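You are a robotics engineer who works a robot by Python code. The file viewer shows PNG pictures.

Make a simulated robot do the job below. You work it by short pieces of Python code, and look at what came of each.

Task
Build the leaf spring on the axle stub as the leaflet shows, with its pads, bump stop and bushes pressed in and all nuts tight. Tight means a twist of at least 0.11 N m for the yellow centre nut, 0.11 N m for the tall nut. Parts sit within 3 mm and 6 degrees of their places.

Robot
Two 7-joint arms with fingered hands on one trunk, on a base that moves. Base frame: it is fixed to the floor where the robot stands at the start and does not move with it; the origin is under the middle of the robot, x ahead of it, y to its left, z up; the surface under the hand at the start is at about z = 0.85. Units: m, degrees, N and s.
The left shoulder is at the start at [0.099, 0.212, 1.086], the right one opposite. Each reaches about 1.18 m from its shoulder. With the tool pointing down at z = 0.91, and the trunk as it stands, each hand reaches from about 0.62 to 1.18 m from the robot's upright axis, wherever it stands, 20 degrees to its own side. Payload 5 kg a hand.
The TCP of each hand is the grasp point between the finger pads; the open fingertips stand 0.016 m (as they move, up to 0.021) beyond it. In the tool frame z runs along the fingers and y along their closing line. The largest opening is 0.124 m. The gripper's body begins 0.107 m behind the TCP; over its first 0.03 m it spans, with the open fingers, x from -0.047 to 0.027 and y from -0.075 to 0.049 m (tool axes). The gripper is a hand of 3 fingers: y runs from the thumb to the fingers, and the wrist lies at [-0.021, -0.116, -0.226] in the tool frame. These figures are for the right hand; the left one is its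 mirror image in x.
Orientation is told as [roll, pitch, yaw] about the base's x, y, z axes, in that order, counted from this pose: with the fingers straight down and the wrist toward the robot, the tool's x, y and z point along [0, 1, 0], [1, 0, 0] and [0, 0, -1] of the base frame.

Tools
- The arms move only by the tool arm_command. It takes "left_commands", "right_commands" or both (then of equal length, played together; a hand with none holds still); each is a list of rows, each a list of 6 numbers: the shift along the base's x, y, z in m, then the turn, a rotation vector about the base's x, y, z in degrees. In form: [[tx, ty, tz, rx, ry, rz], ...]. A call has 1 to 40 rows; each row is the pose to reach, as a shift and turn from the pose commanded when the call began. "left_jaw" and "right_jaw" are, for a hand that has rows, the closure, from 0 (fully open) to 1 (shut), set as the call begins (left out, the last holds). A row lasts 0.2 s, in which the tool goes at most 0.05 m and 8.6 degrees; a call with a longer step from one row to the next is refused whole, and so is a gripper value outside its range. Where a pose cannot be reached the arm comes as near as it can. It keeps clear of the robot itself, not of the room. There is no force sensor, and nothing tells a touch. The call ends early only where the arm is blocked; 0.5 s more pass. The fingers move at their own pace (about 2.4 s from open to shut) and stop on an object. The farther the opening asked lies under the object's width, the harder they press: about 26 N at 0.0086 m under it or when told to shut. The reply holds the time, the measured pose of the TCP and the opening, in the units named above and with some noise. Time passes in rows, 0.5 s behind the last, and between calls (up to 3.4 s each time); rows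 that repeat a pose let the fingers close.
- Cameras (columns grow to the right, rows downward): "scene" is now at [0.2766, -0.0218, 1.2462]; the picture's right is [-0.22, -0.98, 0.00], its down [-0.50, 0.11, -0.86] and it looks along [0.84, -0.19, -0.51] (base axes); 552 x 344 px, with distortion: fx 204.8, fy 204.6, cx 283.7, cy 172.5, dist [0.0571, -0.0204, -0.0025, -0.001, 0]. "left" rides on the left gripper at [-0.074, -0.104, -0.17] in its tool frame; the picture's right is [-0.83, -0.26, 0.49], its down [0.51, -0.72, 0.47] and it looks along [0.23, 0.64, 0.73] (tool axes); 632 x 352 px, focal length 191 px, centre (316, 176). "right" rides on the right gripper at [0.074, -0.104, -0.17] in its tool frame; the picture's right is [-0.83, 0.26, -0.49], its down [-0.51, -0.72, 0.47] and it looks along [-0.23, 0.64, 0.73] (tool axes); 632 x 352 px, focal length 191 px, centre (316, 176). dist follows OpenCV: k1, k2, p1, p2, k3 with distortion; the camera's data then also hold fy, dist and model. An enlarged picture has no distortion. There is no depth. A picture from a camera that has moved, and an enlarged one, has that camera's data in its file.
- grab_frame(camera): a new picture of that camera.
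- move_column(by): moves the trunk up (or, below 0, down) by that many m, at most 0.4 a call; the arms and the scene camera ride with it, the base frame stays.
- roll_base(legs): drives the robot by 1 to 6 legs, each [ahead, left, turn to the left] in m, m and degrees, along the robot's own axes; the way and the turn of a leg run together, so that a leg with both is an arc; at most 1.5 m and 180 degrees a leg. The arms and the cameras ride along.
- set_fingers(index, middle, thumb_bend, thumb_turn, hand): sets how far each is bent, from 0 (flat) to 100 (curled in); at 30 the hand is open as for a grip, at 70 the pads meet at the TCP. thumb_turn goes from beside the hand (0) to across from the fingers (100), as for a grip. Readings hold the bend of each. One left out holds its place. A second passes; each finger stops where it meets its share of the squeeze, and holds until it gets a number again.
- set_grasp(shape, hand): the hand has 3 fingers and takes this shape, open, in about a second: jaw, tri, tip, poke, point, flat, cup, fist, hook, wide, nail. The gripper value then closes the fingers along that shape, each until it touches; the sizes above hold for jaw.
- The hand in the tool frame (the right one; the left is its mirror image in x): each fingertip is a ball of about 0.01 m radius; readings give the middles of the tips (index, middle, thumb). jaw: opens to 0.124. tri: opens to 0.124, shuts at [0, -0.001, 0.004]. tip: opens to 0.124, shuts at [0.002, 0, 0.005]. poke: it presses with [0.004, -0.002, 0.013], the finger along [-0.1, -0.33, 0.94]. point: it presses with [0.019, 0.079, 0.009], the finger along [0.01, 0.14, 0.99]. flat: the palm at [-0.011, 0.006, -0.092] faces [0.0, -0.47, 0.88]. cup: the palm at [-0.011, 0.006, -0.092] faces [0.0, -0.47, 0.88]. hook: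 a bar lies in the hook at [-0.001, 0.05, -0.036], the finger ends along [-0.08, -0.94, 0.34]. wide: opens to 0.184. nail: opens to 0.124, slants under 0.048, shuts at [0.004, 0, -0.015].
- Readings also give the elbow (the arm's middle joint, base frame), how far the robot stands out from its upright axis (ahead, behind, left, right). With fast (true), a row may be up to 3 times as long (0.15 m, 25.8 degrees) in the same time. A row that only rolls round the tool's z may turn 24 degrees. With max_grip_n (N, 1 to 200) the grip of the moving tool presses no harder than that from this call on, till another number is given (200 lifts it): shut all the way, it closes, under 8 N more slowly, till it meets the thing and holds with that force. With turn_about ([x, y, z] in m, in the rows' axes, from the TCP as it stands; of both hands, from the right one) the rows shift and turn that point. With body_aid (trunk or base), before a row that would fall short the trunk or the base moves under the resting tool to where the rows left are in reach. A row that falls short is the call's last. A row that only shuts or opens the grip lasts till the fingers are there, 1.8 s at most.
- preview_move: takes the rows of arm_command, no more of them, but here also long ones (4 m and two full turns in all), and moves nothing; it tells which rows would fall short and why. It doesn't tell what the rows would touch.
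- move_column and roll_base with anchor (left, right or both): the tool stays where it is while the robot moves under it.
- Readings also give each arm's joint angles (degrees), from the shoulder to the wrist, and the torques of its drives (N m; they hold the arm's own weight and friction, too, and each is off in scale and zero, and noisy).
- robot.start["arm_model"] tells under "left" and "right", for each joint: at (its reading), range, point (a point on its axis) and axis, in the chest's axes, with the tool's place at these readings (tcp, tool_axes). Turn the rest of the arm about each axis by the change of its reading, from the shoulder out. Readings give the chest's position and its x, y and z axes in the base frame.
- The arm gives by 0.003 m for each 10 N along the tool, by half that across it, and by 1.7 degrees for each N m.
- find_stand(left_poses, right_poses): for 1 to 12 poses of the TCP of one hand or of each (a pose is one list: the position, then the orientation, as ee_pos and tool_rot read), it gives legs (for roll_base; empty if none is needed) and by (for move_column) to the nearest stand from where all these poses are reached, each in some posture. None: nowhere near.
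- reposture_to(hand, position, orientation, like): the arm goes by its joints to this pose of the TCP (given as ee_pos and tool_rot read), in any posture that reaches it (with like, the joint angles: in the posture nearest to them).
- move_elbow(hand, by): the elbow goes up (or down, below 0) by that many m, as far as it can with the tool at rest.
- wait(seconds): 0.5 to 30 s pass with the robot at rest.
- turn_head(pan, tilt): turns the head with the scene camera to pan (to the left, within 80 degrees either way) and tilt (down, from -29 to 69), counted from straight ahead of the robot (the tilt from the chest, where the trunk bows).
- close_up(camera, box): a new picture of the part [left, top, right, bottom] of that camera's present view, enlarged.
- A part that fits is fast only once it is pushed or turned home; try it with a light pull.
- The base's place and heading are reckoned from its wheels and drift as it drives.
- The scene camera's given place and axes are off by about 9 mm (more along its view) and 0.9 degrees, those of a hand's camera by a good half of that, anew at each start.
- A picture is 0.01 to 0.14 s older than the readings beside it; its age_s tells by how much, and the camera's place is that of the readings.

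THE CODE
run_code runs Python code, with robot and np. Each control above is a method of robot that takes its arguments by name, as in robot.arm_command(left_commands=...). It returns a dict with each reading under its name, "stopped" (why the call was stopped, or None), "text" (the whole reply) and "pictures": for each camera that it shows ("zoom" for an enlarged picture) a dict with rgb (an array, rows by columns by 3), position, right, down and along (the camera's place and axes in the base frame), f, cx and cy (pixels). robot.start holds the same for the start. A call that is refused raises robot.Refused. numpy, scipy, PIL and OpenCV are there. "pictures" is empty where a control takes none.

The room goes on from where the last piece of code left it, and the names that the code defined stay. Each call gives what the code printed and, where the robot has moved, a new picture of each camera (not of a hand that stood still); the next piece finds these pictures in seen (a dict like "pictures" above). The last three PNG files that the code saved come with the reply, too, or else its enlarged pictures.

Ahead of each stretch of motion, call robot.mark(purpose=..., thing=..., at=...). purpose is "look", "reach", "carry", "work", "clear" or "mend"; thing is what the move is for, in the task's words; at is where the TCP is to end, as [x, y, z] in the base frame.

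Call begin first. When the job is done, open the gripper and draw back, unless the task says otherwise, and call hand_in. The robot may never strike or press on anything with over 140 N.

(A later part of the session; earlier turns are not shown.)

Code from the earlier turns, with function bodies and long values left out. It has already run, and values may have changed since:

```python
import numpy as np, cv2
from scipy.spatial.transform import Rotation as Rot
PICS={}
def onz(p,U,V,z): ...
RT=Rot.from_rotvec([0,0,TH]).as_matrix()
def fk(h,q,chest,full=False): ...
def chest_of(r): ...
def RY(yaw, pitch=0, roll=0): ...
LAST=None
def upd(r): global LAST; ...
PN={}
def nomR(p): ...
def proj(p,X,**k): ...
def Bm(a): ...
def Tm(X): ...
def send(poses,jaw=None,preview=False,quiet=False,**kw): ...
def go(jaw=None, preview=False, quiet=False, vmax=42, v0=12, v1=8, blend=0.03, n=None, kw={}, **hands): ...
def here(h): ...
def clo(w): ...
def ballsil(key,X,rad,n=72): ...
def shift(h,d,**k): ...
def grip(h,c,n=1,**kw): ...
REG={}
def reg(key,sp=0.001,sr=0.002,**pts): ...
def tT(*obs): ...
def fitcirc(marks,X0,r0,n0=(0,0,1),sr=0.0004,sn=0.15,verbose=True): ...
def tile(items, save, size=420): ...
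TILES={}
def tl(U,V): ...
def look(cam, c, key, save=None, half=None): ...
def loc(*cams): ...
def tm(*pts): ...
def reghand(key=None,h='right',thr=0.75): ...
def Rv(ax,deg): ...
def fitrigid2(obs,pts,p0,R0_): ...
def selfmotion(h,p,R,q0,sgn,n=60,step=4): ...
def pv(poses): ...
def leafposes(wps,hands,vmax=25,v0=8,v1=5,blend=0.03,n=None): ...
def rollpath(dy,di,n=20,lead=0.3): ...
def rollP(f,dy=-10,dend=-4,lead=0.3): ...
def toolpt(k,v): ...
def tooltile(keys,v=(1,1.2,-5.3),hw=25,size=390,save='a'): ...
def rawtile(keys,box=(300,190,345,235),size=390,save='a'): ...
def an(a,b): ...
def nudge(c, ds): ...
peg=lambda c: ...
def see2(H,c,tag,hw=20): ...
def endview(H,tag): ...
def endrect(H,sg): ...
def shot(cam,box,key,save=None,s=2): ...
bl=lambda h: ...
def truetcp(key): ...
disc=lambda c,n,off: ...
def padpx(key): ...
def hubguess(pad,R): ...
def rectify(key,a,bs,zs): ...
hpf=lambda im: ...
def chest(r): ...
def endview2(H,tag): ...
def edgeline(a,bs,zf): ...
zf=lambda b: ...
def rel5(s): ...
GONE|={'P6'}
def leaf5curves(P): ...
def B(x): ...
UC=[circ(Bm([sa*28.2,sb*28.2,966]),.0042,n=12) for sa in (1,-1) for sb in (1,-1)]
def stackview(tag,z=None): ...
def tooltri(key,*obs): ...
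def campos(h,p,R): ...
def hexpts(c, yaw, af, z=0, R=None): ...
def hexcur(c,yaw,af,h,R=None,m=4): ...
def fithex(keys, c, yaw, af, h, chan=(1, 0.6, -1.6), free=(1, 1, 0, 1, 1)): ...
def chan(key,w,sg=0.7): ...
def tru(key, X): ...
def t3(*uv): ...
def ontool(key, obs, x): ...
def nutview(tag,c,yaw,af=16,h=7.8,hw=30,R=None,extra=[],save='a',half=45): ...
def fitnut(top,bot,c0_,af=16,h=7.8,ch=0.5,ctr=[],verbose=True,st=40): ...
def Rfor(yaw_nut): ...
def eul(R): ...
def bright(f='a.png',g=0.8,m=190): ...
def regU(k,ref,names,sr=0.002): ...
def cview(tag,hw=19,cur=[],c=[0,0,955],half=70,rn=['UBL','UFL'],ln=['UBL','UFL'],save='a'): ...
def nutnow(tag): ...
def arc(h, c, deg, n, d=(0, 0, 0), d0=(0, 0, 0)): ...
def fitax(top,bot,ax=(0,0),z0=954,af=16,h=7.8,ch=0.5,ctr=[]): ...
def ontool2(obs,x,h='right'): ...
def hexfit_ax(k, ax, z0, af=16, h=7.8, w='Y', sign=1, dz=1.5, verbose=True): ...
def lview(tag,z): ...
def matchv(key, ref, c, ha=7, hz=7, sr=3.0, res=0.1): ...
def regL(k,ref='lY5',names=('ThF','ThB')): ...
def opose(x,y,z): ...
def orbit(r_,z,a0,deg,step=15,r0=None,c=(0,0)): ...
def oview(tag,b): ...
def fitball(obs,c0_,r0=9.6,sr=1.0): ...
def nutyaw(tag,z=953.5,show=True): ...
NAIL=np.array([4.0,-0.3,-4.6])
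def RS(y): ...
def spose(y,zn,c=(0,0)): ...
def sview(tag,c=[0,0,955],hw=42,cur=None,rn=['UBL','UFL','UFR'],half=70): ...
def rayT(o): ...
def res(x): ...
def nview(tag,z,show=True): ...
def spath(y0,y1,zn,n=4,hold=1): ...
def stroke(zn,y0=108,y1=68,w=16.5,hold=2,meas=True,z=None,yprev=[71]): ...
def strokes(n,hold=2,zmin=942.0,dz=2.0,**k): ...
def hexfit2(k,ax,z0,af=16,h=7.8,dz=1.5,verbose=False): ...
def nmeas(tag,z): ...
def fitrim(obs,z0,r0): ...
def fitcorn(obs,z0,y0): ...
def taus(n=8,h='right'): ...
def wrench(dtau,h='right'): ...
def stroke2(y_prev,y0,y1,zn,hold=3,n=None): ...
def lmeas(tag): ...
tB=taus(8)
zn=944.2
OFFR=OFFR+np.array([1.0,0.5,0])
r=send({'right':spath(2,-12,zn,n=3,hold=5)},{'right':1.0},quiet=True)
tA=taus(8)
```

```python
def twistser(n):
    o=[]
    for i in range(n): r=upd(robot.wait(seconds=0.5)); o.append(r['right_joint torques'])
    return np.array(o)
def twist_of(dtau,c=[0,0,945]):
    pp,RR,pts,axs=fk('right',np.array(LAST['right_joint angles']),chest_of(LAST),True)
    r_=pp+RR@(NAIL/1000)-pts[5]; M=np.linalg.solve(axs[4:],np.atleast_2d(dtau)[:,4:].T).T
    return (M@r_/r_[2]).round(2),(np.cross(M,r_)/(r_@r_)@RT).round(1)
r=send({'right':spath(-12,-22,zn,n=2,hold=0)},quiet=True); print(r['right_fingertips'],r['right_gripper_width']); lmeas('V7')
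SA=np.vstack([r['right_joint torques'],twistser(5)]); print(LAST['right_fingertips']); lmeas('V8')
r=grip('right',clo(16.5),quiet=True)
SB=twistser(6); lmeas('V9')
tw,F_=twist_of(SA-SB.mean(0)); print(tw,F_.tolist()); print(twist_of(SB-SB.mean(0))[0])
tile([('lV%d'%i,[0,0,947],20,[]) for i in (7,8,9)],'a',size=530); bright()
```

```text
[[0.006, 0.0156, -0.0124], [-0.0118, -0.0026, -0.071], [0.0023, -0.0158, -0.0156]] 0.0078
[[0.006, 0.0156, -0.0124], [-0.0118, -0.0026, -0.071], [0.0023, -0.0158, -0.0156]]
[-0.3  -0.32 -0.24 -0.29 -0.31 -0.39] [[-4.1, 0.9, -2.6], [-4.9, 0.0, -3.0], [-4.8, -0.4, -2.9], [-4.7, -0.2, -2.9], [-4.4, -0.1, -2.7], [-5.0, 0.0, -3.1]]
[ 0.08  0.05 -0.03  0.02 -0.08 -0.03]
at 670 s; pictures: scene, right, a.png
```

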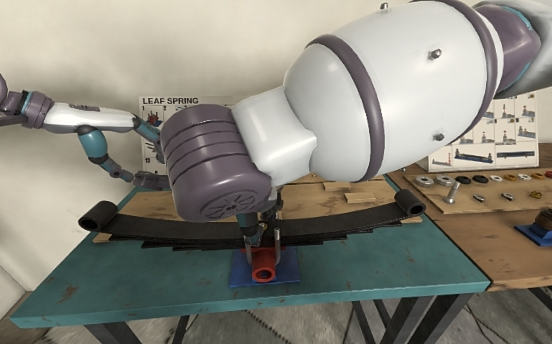

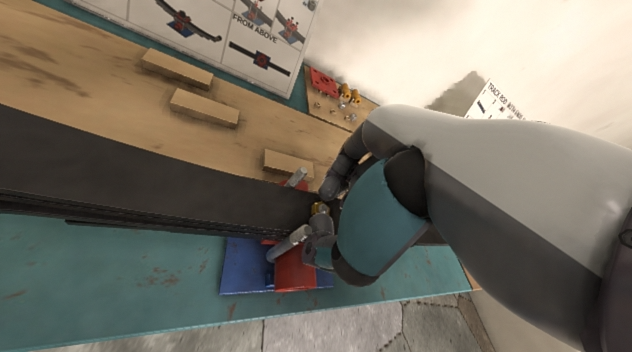

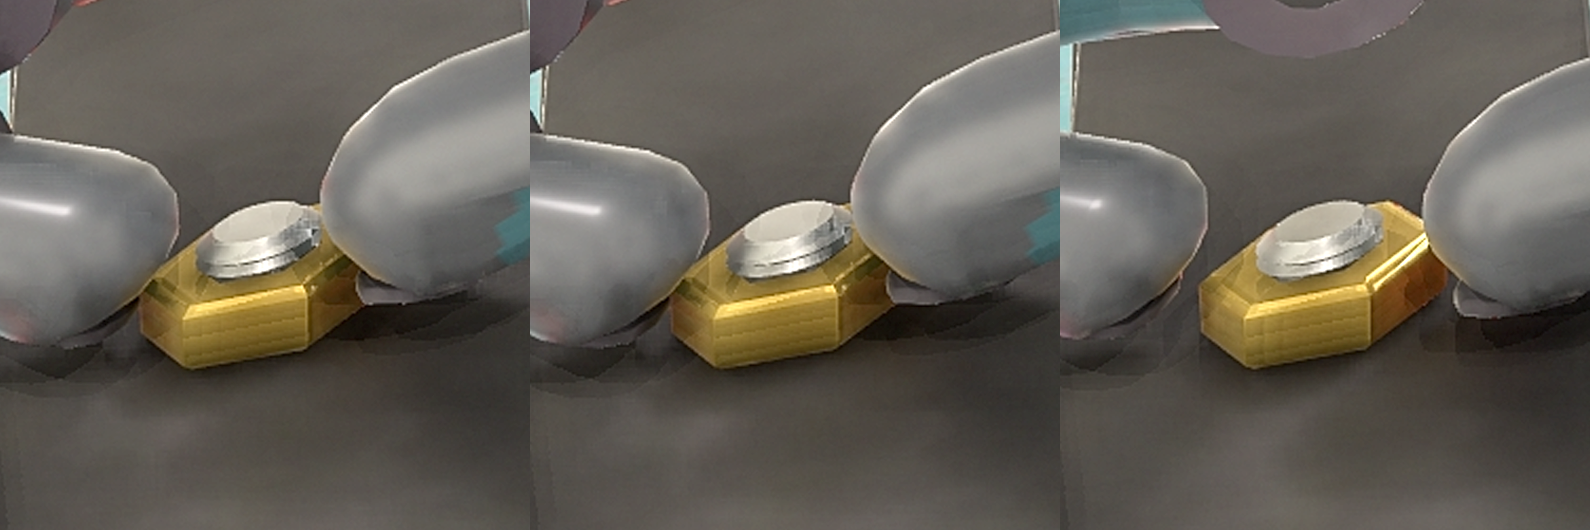

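```python
def wr(q,dt):
    pp,RR,pts,axs=fk('right',np.array(q,float),chest_of(LAST),True); c_=pp+RR@(NAIL/1000)
    J=np.hstack([np.cross(axs,c_-pts),axs]); w=1/np.array([1,1,1,.7,.15,.15,.08])
    x=np.linalg.lstsq(np.c_[J[:,:3],J[:,5]]*w[:,None],np.array(dt)*w,rcond=None)[0]
    print('F tool',(x[:3]@RR).round(1),'Mz',x[3].round(2),'dMz/dtau',np.linalg.pinv(np.c_[J[:,:3],J[:,5]]*w[:,None])[3].__mul__(w).round(2))
q0=[152.3,24.6,-101.6,133.2,73.3,-97.7,125.2]; ref0=np.array([30.84,0.1,12.98,-5.64,-1.12,-0.94,0.12])
wr(q0,np.array([28.1,0.35,11.85,-2.58,0.82,-1.04,0.06])-ref0)
wr(q0,SA.mean(0)-SB.mean(0))
q9=[151,46,-105,127,98,-41,12]; ref9=np.array([29.81,-5.16,14.71,-4.74,-0.01,1.19,0.12])
for nm,t in [('S48 thumb-4.7',[28.9,-7.66,14.65,-2.22,0.77,1.16,0.45]),('later',[27.97,-6.8,14.02,-1.62,0.94,1.37,0.37]),('T4 i+1.5 t-3',[29.05,-4.37,13.93,-6.68,-0.75,0.97,0.26]),('T9 free',[28.62,-4.94,12.76,-5.54,-0.1,0.09,-0.06]),('S49 t-3',[30.34,-4.9,15.05,-4.41,0.16,0.84,0.15]),('S50 i+3.4 t-1.3',[28.49,-7.2,12.95,0.13,1.51,0.9,0.35])]:
    print(nm,end=' '); wr(q9,np.array(t)-ref9)
```

```text
F tool [-4.2 -5.6  2.5] Mz -0.35 dMz/dtau [ 0.   -0.   -0.    0.01 -0.22  0.08 -1.18]
F tool [-0.8 -4.3  3.4] Mz -0.3 dMz/dtau [ 0.   -0.   -0.    0.01 -0.22  0.08 -1.18]
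S48 thumb-4.7 F tool [4.3 0.2 1.7] Mz -0.23 dMz/dtau [ 0.01 -0.01  0.01  0.04  0.1   0.13 -1.27]
later F tool [5.1 0.8 2.3] Mz -0.08 dMz/dtau [ 0.01 -0.01  0.01  0.04  0.1   0.13 -1.27]
T4 i+1.5 t-3 F tool [-3.6  1.5  2.5] Mz -0.39 dMz/dtau [ 0.01 -0.01  0.01  0.04  0.1   0.13 -1.27]
T9 free F tool [-1.4 -3.4  2.3] Mz 0.01 dMz/dtau [ 0.01 -0.01  0.01  0.04  0.1   0.13 -1.27]
S49 t-3 F tool [ 0.5 -2.4 -1.4] Mz -0.04 dMz/dtau [ 0.01 -0.01  0.01  0.04  0.1   0.13 -1.27]
S50 i+3.4 t-1.3 F tool [ 7.7 -2.4  1.7] Mz 0.01 dMz/dtau [ 0.01 -0.01  0.01  0.04  0.1   0.13 -1.27]
at 670 s; pictures: none, as the robot has not moved
```

```python
GONE.add('Y')
Pc=np.array([430.5,-112.2,872.9])
def has(k,X,m=10):
    u=proj(k,Bm(X)); im=PICS[k]['rgb']; s=PICS[k]['s']; return m<u[0]<im.shape[1]*s-m and m<u[1]<im.shape[0]*s-m
def scale(k,X): u=proj(k,Bm(X)); return max(np.linalg.norm(proj(k,Bm(np.array(X)+e))-u) for e in np.eye(3))
L_=[(round(float(scale(k,Pc)),1),k,PICS[k]['pose'] in PN) for k in PICS if isinstance(PICS[k],dict) and 'position' in PICS[k] and (Bm(Pc)-np.array(PICS[k]['position']))@np.array(PICS[k]['along'])>0.05 and has(k,Pc,60)]
print(sorted(L_,reverse=True)[:40])
```

```text
[(8.8, 'T4', False), (6.5, 'T1', False), (5.9, 'rY2', True), (5.8, 'rY3', False), (5.6, 'rY4', True), (5.5, 'rY1', True), (4.8, 'rY0', False), (3.9, 'wright189.6', True), (3.9, 'rT1', False), (3.5, 'l_tray1', True), (3.4, 'wright188.6', True), (3.2, 's20', True), (3.2, 'lY4', True), (3.2, 'lY3', False), (3.2, 'lY2', True), (3.2, 'lY1', True), (3.0, 'wright173.5', True), (2.9, 'sY4', True), (2.9, 'sY3', False), (2.9, 'sY2', True), (2.9, 'sY1', True), (2.9, 'sY0', True), (2.7, 'wright96.0', True), (2.7, 'wright172.4', True), (2.7, 's77b', True), (2.7, 's76b', True), (2.7, 's75d', True), (2.7, 's66',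 True), (2.7, 's65', True), (2.7, 's59', True), (2.7, 's58', True), (2.7, 's35', True), (2.7, 's34', True), (2.7, 's33', True), (2.6, 'r67l', True), (2.6, 'r3_tray', True), (2.6, 'l66', True), (2.6, 'l65', True), (2.6, 'l36', True), (2.6, 'l35', True)]
at 670 s; pictures: none, as the robot has not moved
```

```python
def platecur(c,yaw=0,w=40,t=10,R=None,hr=5.8,col=(17,8),bore=11):
    R=Rv([0,0,1],yaw) if R is None else R; c=np.array(c,float); out=[]; u=np.linspace(-w,w,17)
    for z in (0,-t):
        out.append(np.array([Bm(c+R@[x,y,z]) for s in (-w,w) for v in u for x,y in ((s,v),(v,s))]))
    an=np.linspace(0,6.283,16,endpoint=False)
    for sa in (1,-1):
        for sb in (1,-1): out.append(np.array([Bm(c+R@[sa*28.2+hr*np.cos(q),sb*28.2+hr*np.sin(q),0]) for q in an]))
    for rr,z in ((col[0],0),(col[0],col[1]),(bore,col[1])): out.append(np.array([Bm(c+R@[rr*np.cos(q),rr*np.sin(q),z]) for q in np.linspace(0,6.283,24,endpoint=False)]))
    return out
tile([(k,Pc,62,[]) for k in ['T4','sY0']],'a',size=790); TS=dict(TILES)
tile([(k,Pc,62,platecur(Pc)) for k in ['T4','sY0','rY0']],'b',size=530); TILES.update(TS)
```

```text
at 670 s; pictures: a.png, b.png
```

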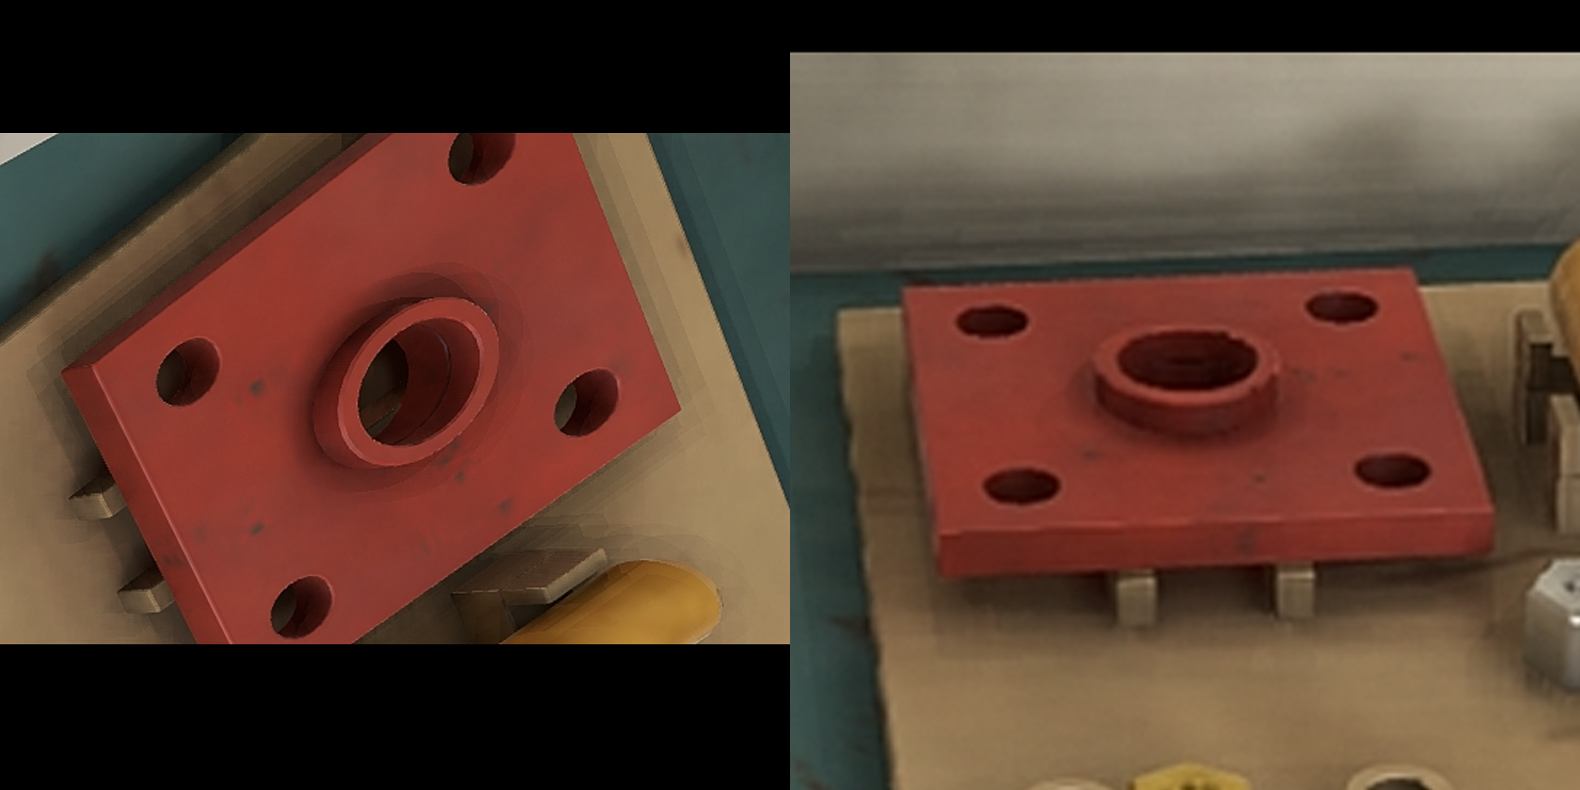

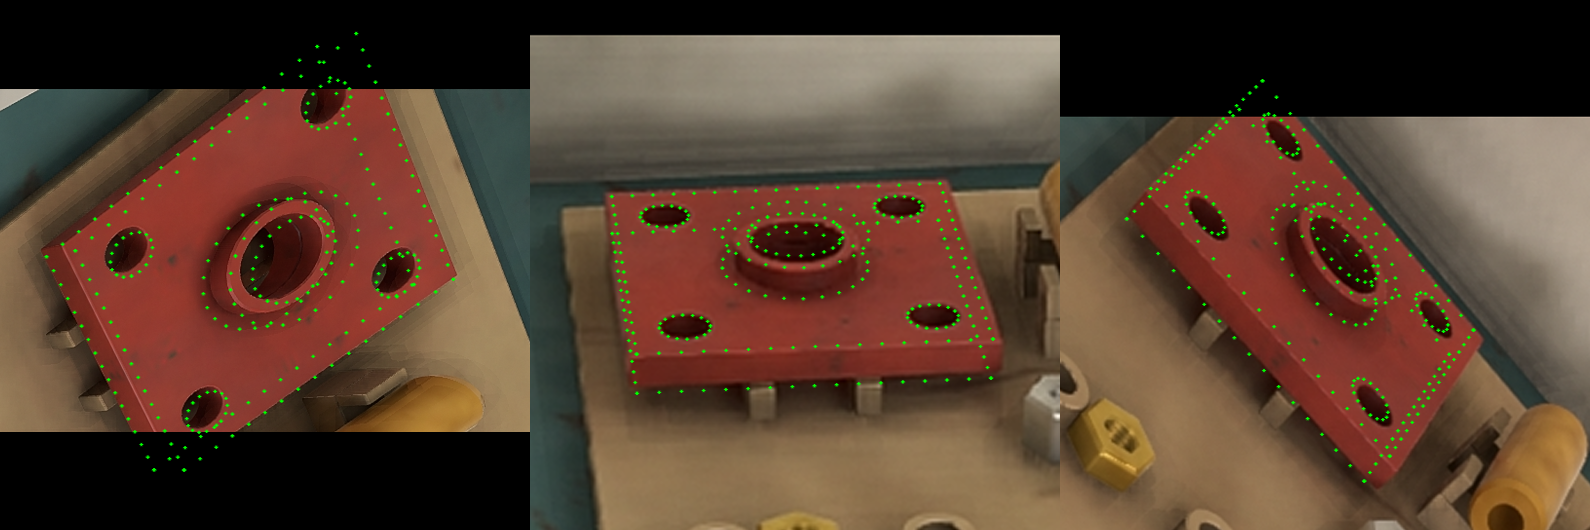

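```python
reg('T4',sp=0.003,sr=0.004,HFL=tl(188,372)[1:],HFR=tl(302,607)[1:],HBR=tl(587,402)[1:],HBL=tl(482,148)[1:])
def oz(uv,z): return Tm(onz(*tl(*uv),z/1000)).round(1)
print('corners',oz((88,366),872.9),oz((680,408),872.9),oz((903,290),872.9),oz((1413,268),872.9),oz((938,535),872.9),oz((1494,510),872.9))
print('FL bottom',tT(tl(63,372),tl(942,576)),'FL top',tT(tl(88,366),tl(938,535)))
print('rail L',tT(tl(84,497),tl(1118,580)),tT(tl(98,519),tl(1155,578)),oz((84,497),864.9),oz((1118,580),864.9),oz((1118,623),857.3),oz((1156,622),857.3),oz((1280,616),857.3),oz((1314,614),857.3))
print('collar',tT(tl(421,381),tl(1187,359)))
fitcirc(tm((421,298),(480,315),(497,365),(440,445),(375,463),(338,420),(360,345),(1093,362),(1187,326),(1281,357),(1187,398)),[430.5,-112,879],14.3,sr=0.003)
fitcirc(tm((440,318),(480,360),(440,428),(385,445),(359,410),(385,345),(1118,362),(1187,331),(1257,358),(1187,389)),[430.5,-112,879],11,sr=0.003)
tile([(k,Pc+[20,0,-5],70,[]) for k in ['T1','l_tray1']],'a',size=790)
```

```text
reg T4 [ 0.2 -1.7 -0.3 -1.5  1.  -0.6] res 0.8
corners [388.  -70.1 872.9] [ 472.2 -153.6  872.9] [471.7 -70.8 872.9] [ 472.3 -154.5  872.9] [388.4 -70.4 872.9] [ 388.8 -154.   872.9]
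FL bottom (array([389.1, -70.9, 865.4]), [0.08, 0.08]) FL top (array([388. , -70.2, 873. ]), [0.17, 0.17])
rail L (array([382.6, -95.9, 866.5]), [1.1, 1.1]) (array([ 383. , -101.6,  866.4]), [0.97, 0.97]) [383.  -95.5 864.9] [386.6 -97.2 864.9] [387.  -97.3 857.3] [ 386.8 -103.1  857.3] [ 387.  -121.9  857.3] [ 387.1 -127.1  857.3]
collar (array([ 430.8, -112.4,  878.9]), [0.13, 0.13])
circle [ 430.3 -112.1  878.7] r 14.7 normal [0.07  0.046 0.996] max res mm 1.14
circle [ 430.2 -112.2  879.1] r 11.0 normal [ 0.025 -0.024  0.999] max res mm 0.33
at 670 s; pictures: a.png
```

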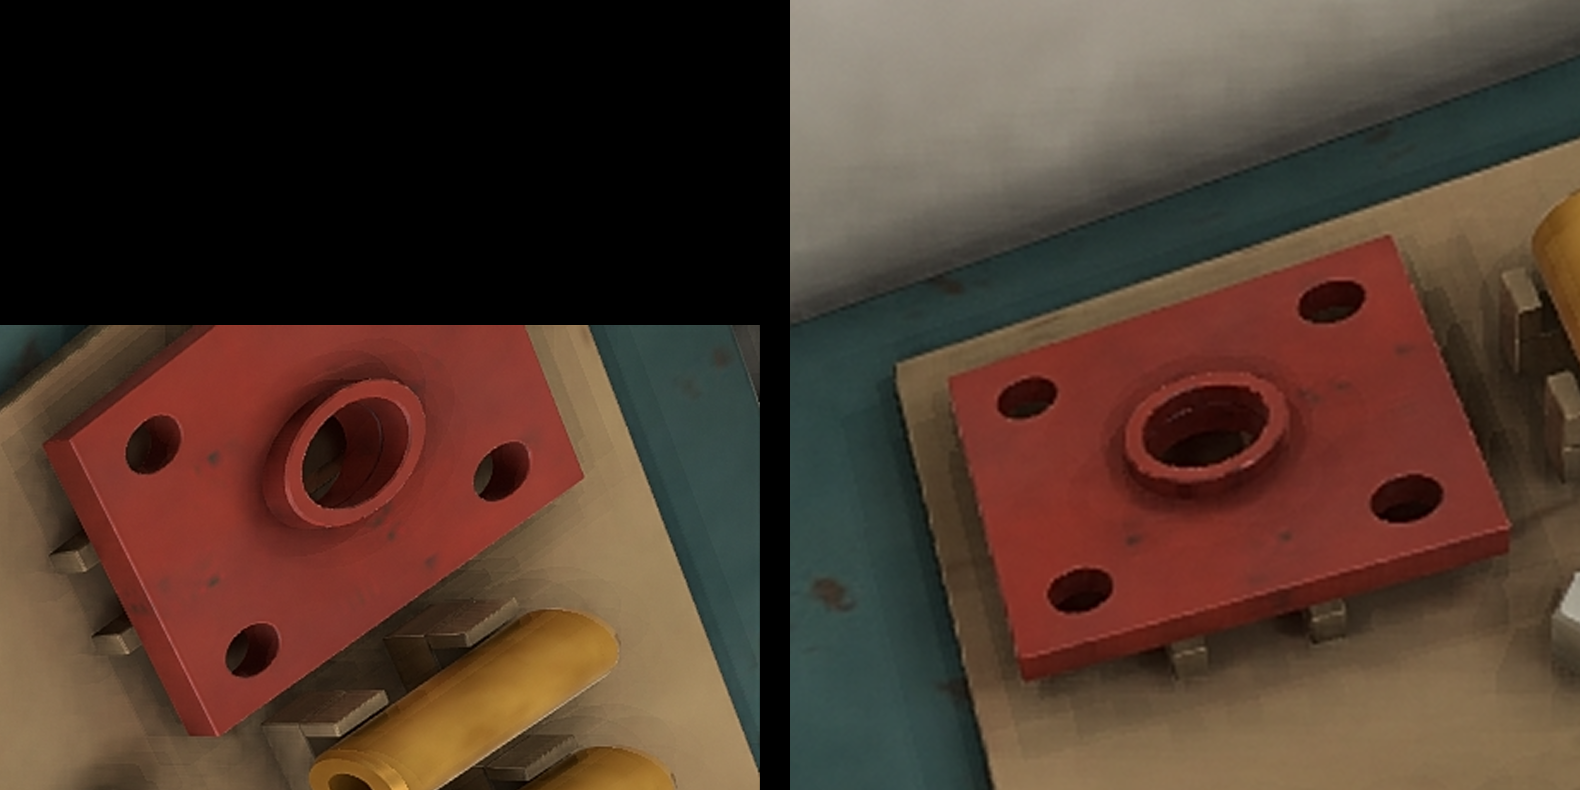

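```python
def platecur(c,yaw=0,w=42,t=8,R=None,hr=5.8,col=(14.5,6),bore=11):
    R=Rv([0,0,1],yaw) if R is None else R; c=np.array(c,float); out=[]; u=np.linspace(-w,w,17)
    for z in (0,-t):
        out.append(np.array([Bm(c+R@[x,y,z]) for s in (-w,w) for v in u for x,y in ((s,v),(v,s))]))
    an=np.linspace(0,6.283,12,endpoint=False)
    for sa in (1,-1):
        for sb in (1,-1): out.append(np.array([Bm(c+R@[sa*28.2+hr*np.cos(q),sb*28.2+hr*np.sin(q),0]) for q in an]))
    for rr,z in ((col[0],col[1]),(bore,col[1])): out.append(np.array([Bm(c+R@[rr*np.cos(q),rr*np.sin(q),z]) for q in np.linspace(0,6.283,20,endpoint=False)]))
    return out
Pc=np.array([430.3,-112.2,872.9])
robot.mark(purpose='clear',thing='yellow centre nut',at=list(Bm([5,-3,1000])))
p,R=here('right')
r=go(right=[(p+[0,0,22],RS(-14)),([5,-3,1000],RY(-4,-1,0))],vmax=25,v0=8,v1=15,blend=0.005,quiet=True)
gP=np.array([430.3+0.5-3,-110.5+1,874.5])
robot.mark(purpose='reach',thing='top plate',at=list(Bm(gP)))
upd(robot.set_grasp(shape='jaw',hand='right'))
r=go(right=[([300,-85,975],RY(0)),(gP+[0,0,55],RY(0)),(gP+[0,0,24],RY(0))],jaw={'right':clo(97)},vmax=42,v1=5)
loc('scene'); reghand()
look('right',Pc,'rP1',half=75); look('scene',Pc,'sP1'); look('left',Pc,'lP1'); look('left',[0,0,950],'lP1c')
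tile([(k+'P1',Pc+[0,0,8],75,platecur(Pc)) for k in 'slr'],'a',size=530)
```

```text
clock 676.5 stopped None
right T [ 426.9 -109.1  898.7] rpy [ 0.3  0.1 -0.2] w 0.0967 jaw bend [39.0, 39.0, 38.0, 99.0] 
   tips [[0.0083, 0.0584, 0.0049], [-0.0143, 0.0579, 0.0053], [0.0, -0.059, 0.0045]] 
   q [133.9, 25.3, -97.7, 69.7, 70.3, -62.3, 50.9] tau [46.19, -1.17, 15.88, -2.51, -0.61, 0.75, 0.09] elbow [-0.033 -0.407  1.132]
autoreg [('scene', 72)]
hand reg 5 pts, res 3.2 true TCP [ 428.  -108.6  896.6] read [ 426.8 -108.1  897.5] cmd [ 427.8 -109.5  898.5]
at 677 s; pictures: scene, right, a.png
```

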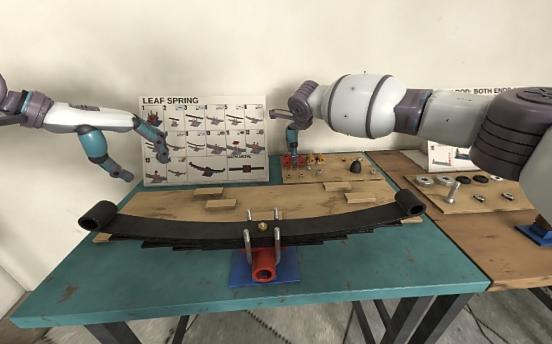

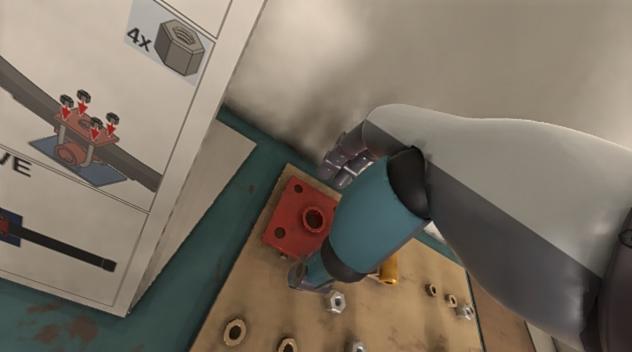

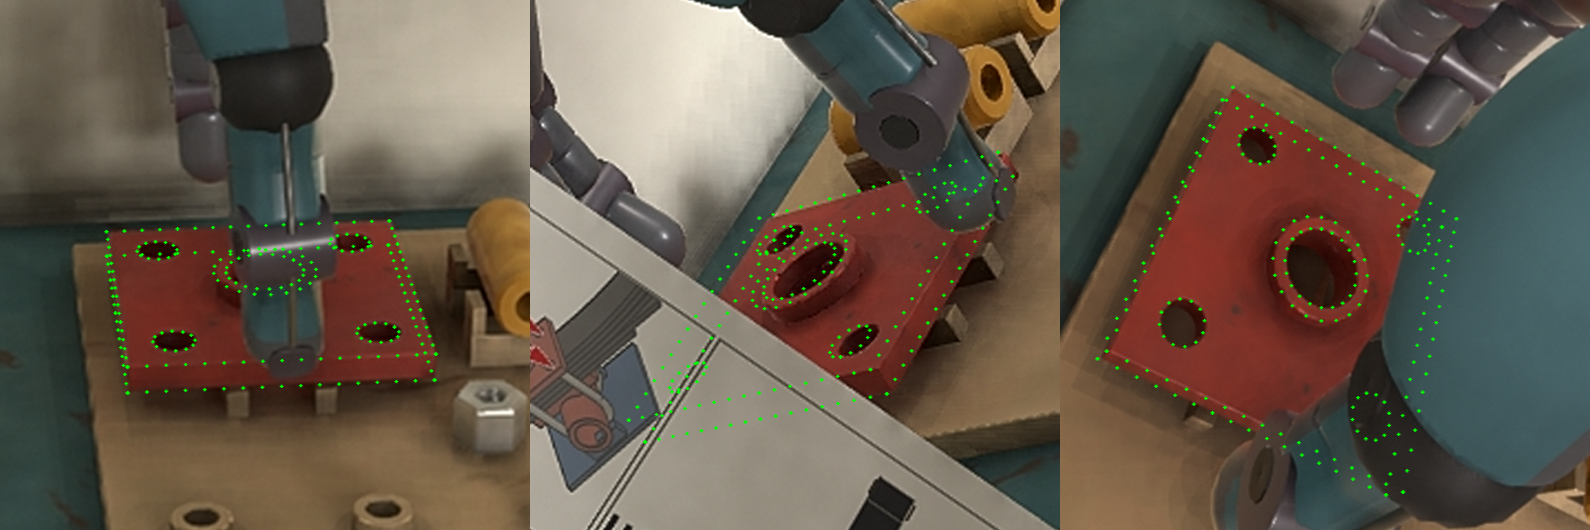

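```python
REG.pop(PICS['lP1']['pose'],None); reg('lP1',sp=0.003,sr=0.005,HFL=tl(858,340)[1:],HBR=tl(786,238)[1:])
REG.pop(PICS['rP1']['pose'],None); reg('rP1',sp=0.003,HFL=tl(1183,322)[1:],HBL=tl(1257,145)[1:])
tile([('sP1',[368,-109,895],22,[]),('lP1',[368,-109,895],22,[]),('sP1',[486,-101,895],22,[]),('rP1',[486,-110,895],30,[])],'a',size=400); bright()
```

```text
reg lP1 [-0.3  0.3  0.2 -1.6 -0.5  4.2] res 1.0
reg rP1 [ 0.8 -0.8 -0.8 -0.  -0.  -0.2] res 0.3
at 677 s; pictures: a.png
```

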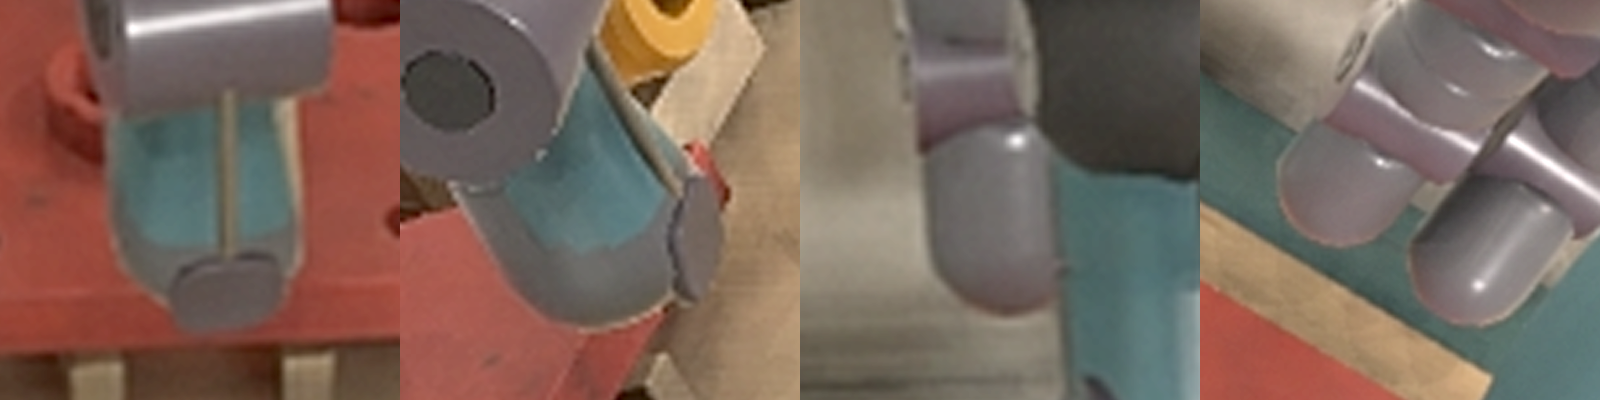

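```python
bT=fitball([tl(*u) for u in [(108,215),(120,265),(155,303),(303,225),(295,270),(497,258),(535,310),(590,328),(645,317)]],[368,-109,893.],11,0.3)
bI=fitball([tl(*u) for u in [(928,235),(940,285),(995,317),(1045,298),(1279,185),(1295,228),(1340,246),(1385,232)]],[486,-101,893.],9.6,0.3)
print(truetcp('rP1'), (bT-[-59,0,-4.5]).round(1),(bI-[58.4,8.3,-4.9]).round(1))
```

```text
ball [ 370.  -110.1  892.2   11. ] res 0.44
ball [ 486.2 -102.   891.5    9.3] res 0.68
[ 427.8777 -108.5705  896.7531] [ 429.  -110.1  896.7] [ 427.8 -110.3  896.4]
at 677 s; pictures: none, as the robot has not moved
```

```python
p,R=here('right')
r=go(right=[(p+[2.5,-0.5,-8],R),(p+[2.5,-0.5,-22.0],R)],vmax=10,v0=6,v1=3,blend=0.003)
reghand()
r=grip('right',1.0,n=4,max_grip_n=200)
loc('scene'); reghand()
look('right',Pc,'rP2',half=75); look('scene',Pc,'sP2'); look('left',Pc,'lP2')
tile([(k+'P2',Pc+[0,0,8],75,platecur(Pc)) for k in 'slr'],'a',size=530)
```

```text
clock 677.5 stopped None
right T [ 429.7 -110.   876.8] rpy [ 0.3  0.2 -0.2] w 0.0967 jaw bend [39.0, 39.0, 38.0, 99.0] 
   tips [[0.0083, 0.0584, 0.0049], [-0.0143, 0.0579, 0.0053], [0.0, -0.059, 0.0045]] 
   q [133.0, 25.0, -98.8, 69.3, 69.9, -60.8, 51.5] tau [48.07, 0.48, 15.62, -3.92, -0.69, 0.97, 0.19] elbow [-0.031 -0.406  1.124]
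hand reg 4 pts, res 1.7 true TCP [ 431.1 -109.1  875.5] read [ 429.8 -109.3  876.8] cmd [ 430.3 -110.   876.5]
clock 679.5 stopped None
right T [ 430.1 -110.1  877.1] rpy [ 0.2  0.1 -0.4] w 0.0772 jaw bend [46.0, 46.0, 44.0, 99.0] 
   tips [[0.0082, 0.047, 0.0053], [-0.0158, 0.0473, 0.0048], [0.0, -0.0511, 0.0035]] 
   q [133.0, 25.0, -98.8, 69.3, 69.8, -60.7, 51.5] tau [47.47, -0.9, 16.35, -2.1, -0.54, 0.56, -0.14] elbow [-0.031 -0.406  1.124]
autoreg [('scene', 67)]
hand reg 4 pts, res 2.4 true TCP [ 431.5 -110.2  876.2] read [ 430.2 -110.1  877.3] cmd [ 430.3 -110.   876.5]
at 680 s; pictures: scene, right, a.png
```

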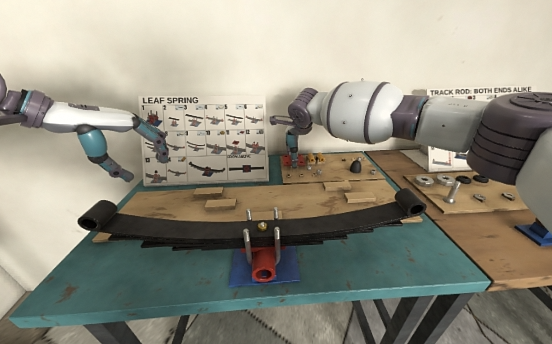

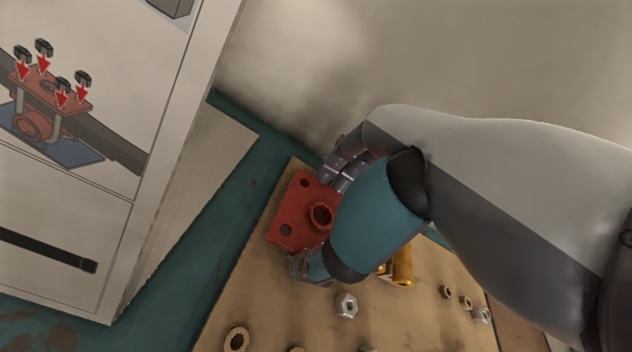

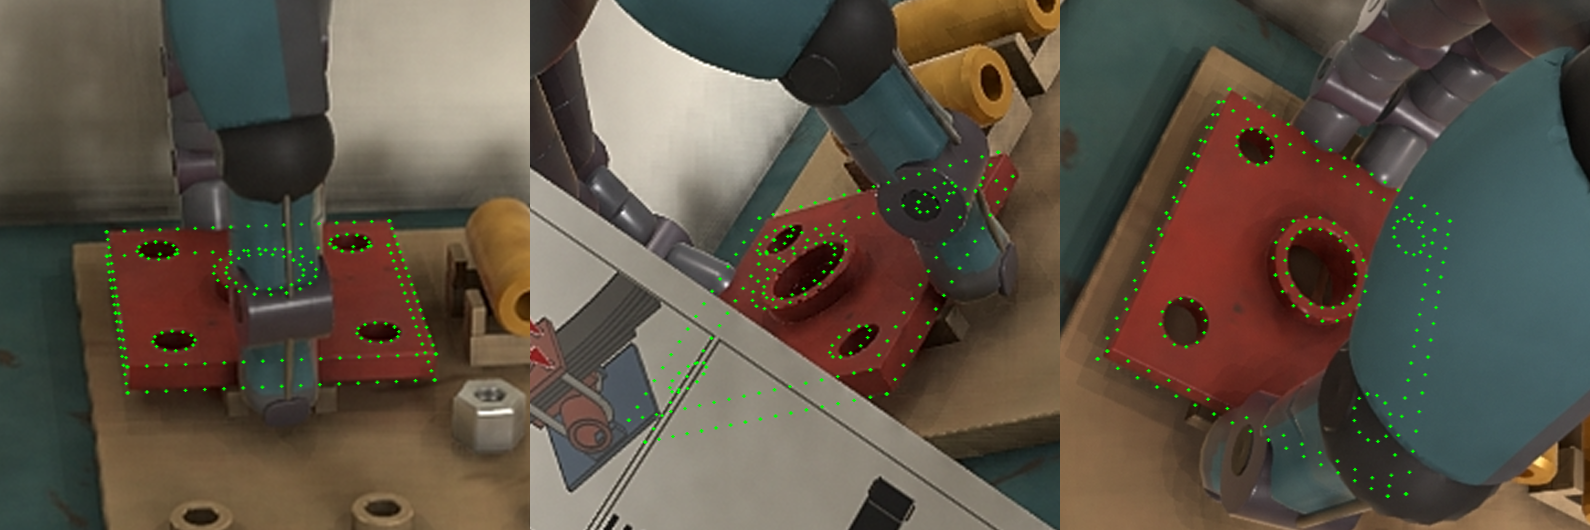

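```python
k='lP2'; p=PICS[k]; b=PICS['lP1']; x0=PN[b['pose']]
PN[p['pose']]=np.r_[np.array(b['position'])-p['position']+x0[:3],(Rot.from_rotvec(x0[3:])*Rot.from_matrix(nomR(b)@nomR(p).T)).as_rotvec()]
bs_=[[379,-110.5,871.],[479,-102,870.]]
tile([(k,c_,22,[ballsil(k,Bm(c_),r_,24)]) for k,c_,r_ in [('sP2',bs_[0],.011),('lP2',bs_[0],.011),('sP2',bs_[1],.0096),('rP2',bs_[1],.0096)]],'a',size=400); bright()
```

```text
at 680 s; pictures: a.png
```

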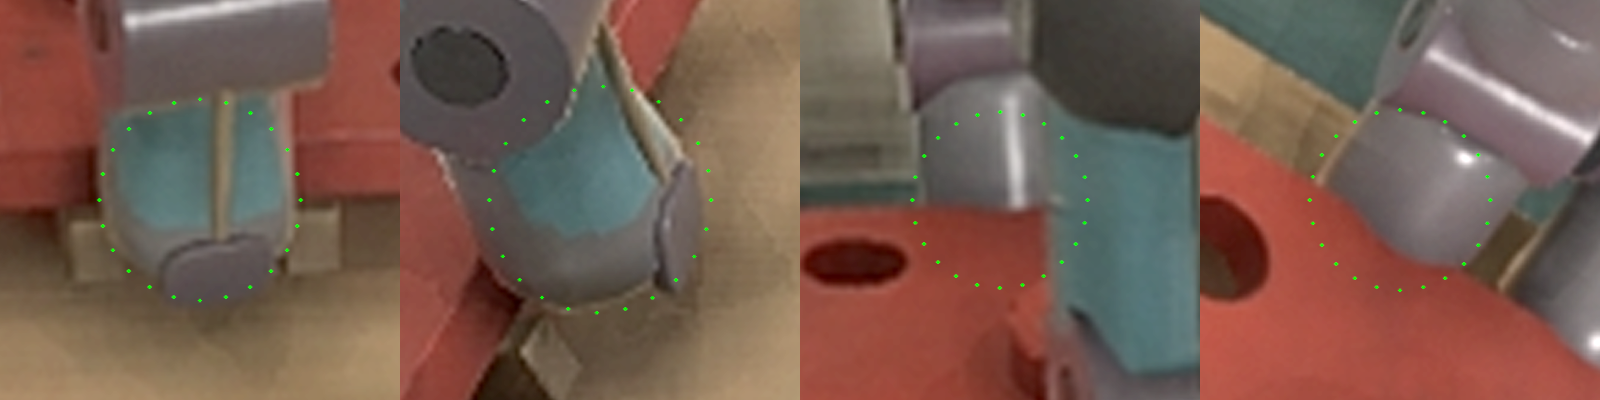

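```python
robot.mark(purpose='carry',thing='top plate',at=list(Bm([0,2,951])))
r=shift('right',[-1,0,22],vmax=9,v0=4,v1=6)
loc('scene'); c=Pc+[-1,0,21]
look('right',c,'rP3',half=75); look('scene',c,'sP3'); look('left',c,'lP3')
def copyreg(k,ref):
    p=PICS[k]; b=PICS[ref]; x0=PN[b['pose']]
    PN[p['pose']]=np.r_[np.array(b['position'])-p['position']+x0[:3],(Rot.from_rotvec(x0[3:])*Rot.from_matrix(nomR(b)@nomR(p).T)).as_rotvec()]
copyreg('lP3','lP1')
tile([(k+'P3',c+[0,0,8],75,platecur(c)) for k in 'slr'],'a',size=530)
```

```text
clock 680.8 stopped None
right T [ 428.4 -110.6  898.2] rpy [ 0.2  0.2 -0.4] w 0.0774 jaw bend [46.0, 46.0, 44.0, 99.0] 
   tips [[0.0091, 0.0464, 0.0047], [-0.0158, 0.0473, 0.0048], [0.0, -0.0511, 0.0035]] 
   q [134.0, 25.2, -97.7, 69.4, 70.5, -62.3, 50.7] tau [51.36, -2.17, 18.05, -3.85, -0.87, 1.3, 0.17] elbow [-0.035 -0.41   1.133]
autoreg [('scene', 63)]
at 681 s; pictures: scene, right, a.png
```

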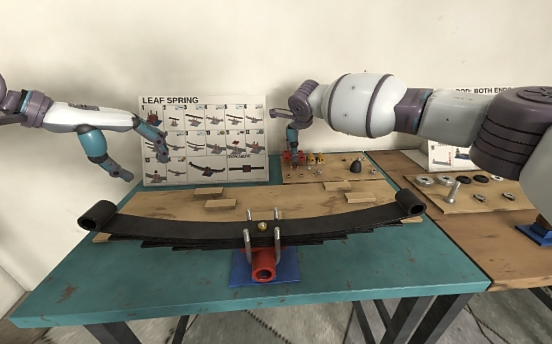

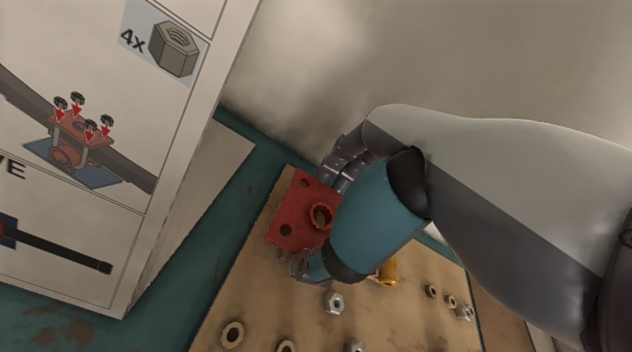

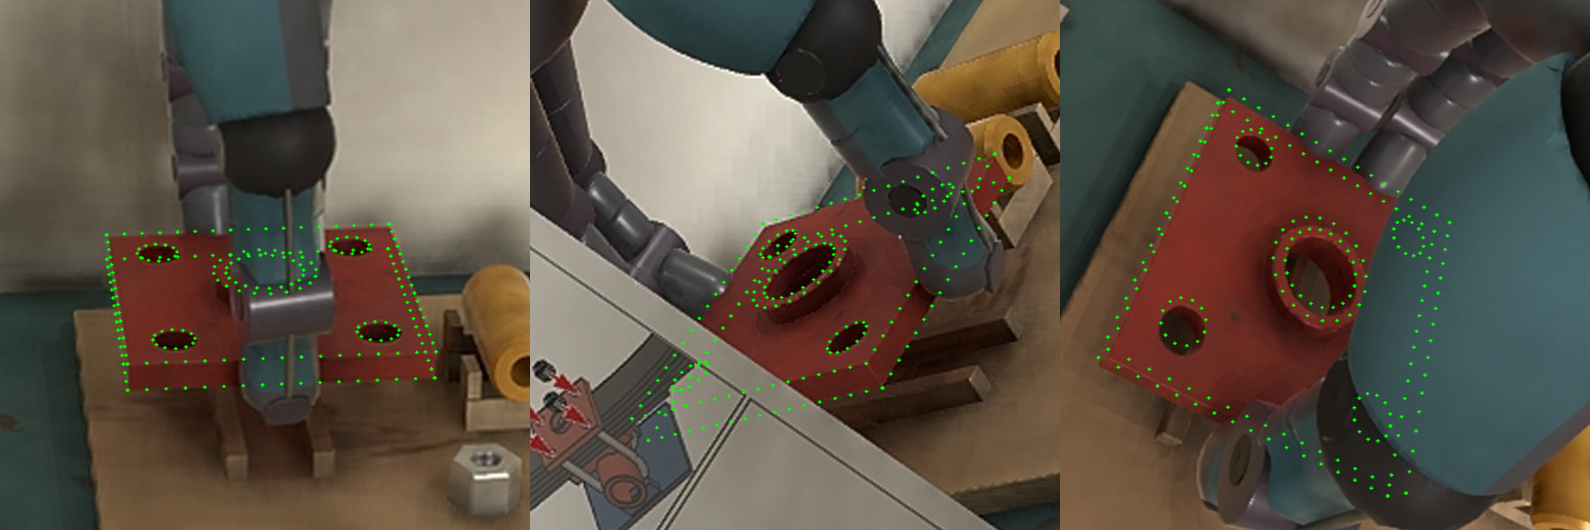

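```python
for n in ['HFL','HFR','HBL','HBR']: GONE.add(n)
pH=np.array([-2.5,3.5,982.0])
r=go(right=[([415,-108,945],RY(0)),([110,-25,1012],RY(0)),(pH+[0,0,24],RY(0)),(pH,RY(0))],vmax=32,v0=8,v1=4,blend=0.025)
c=np.array([0,0,979.]); 
look('right',c,'rP4',half=85); look('scene',c,'sP4',half=34); look('left',c,'lP4',half=45); loc('scene')
copyreg('lP4','lU1')
tile([(k+'P4',c+[0,0,-6],66,platecur(c)+UC) for k in 'lr'],'a',size=790); TS=dict(TILES)
tile([('sP4',c+[0,0,-6],66,platecur(c)+UC)],'b',size=790); TILES.update(TS)
```

```text
clock 685.1 stopped None
right T [ -3.3   4.4 982.4] rpy [ 0.2  0.1 -0.4] w 0.0773 jaw bend [46.0, 46.0, 44.0, 99.0] 
   tips [[0.0091, 0.0464, 0.0047], [-0.0158, 0.0473, 0.0048], [0.0, -0.0522, 0.004]] 
   q [149.5, 32.0, -93.3, 132.6, 74.1, -89.7, 100.8] tau [32.27, -0.69, 15.56, -7.28, -1.59, -0.26, 0.15] elbow [-0.088 -0.457  1.246]
autoreg [('scene', 54)]
at 685 s; pictures: scene, right, a.png, b.png
```

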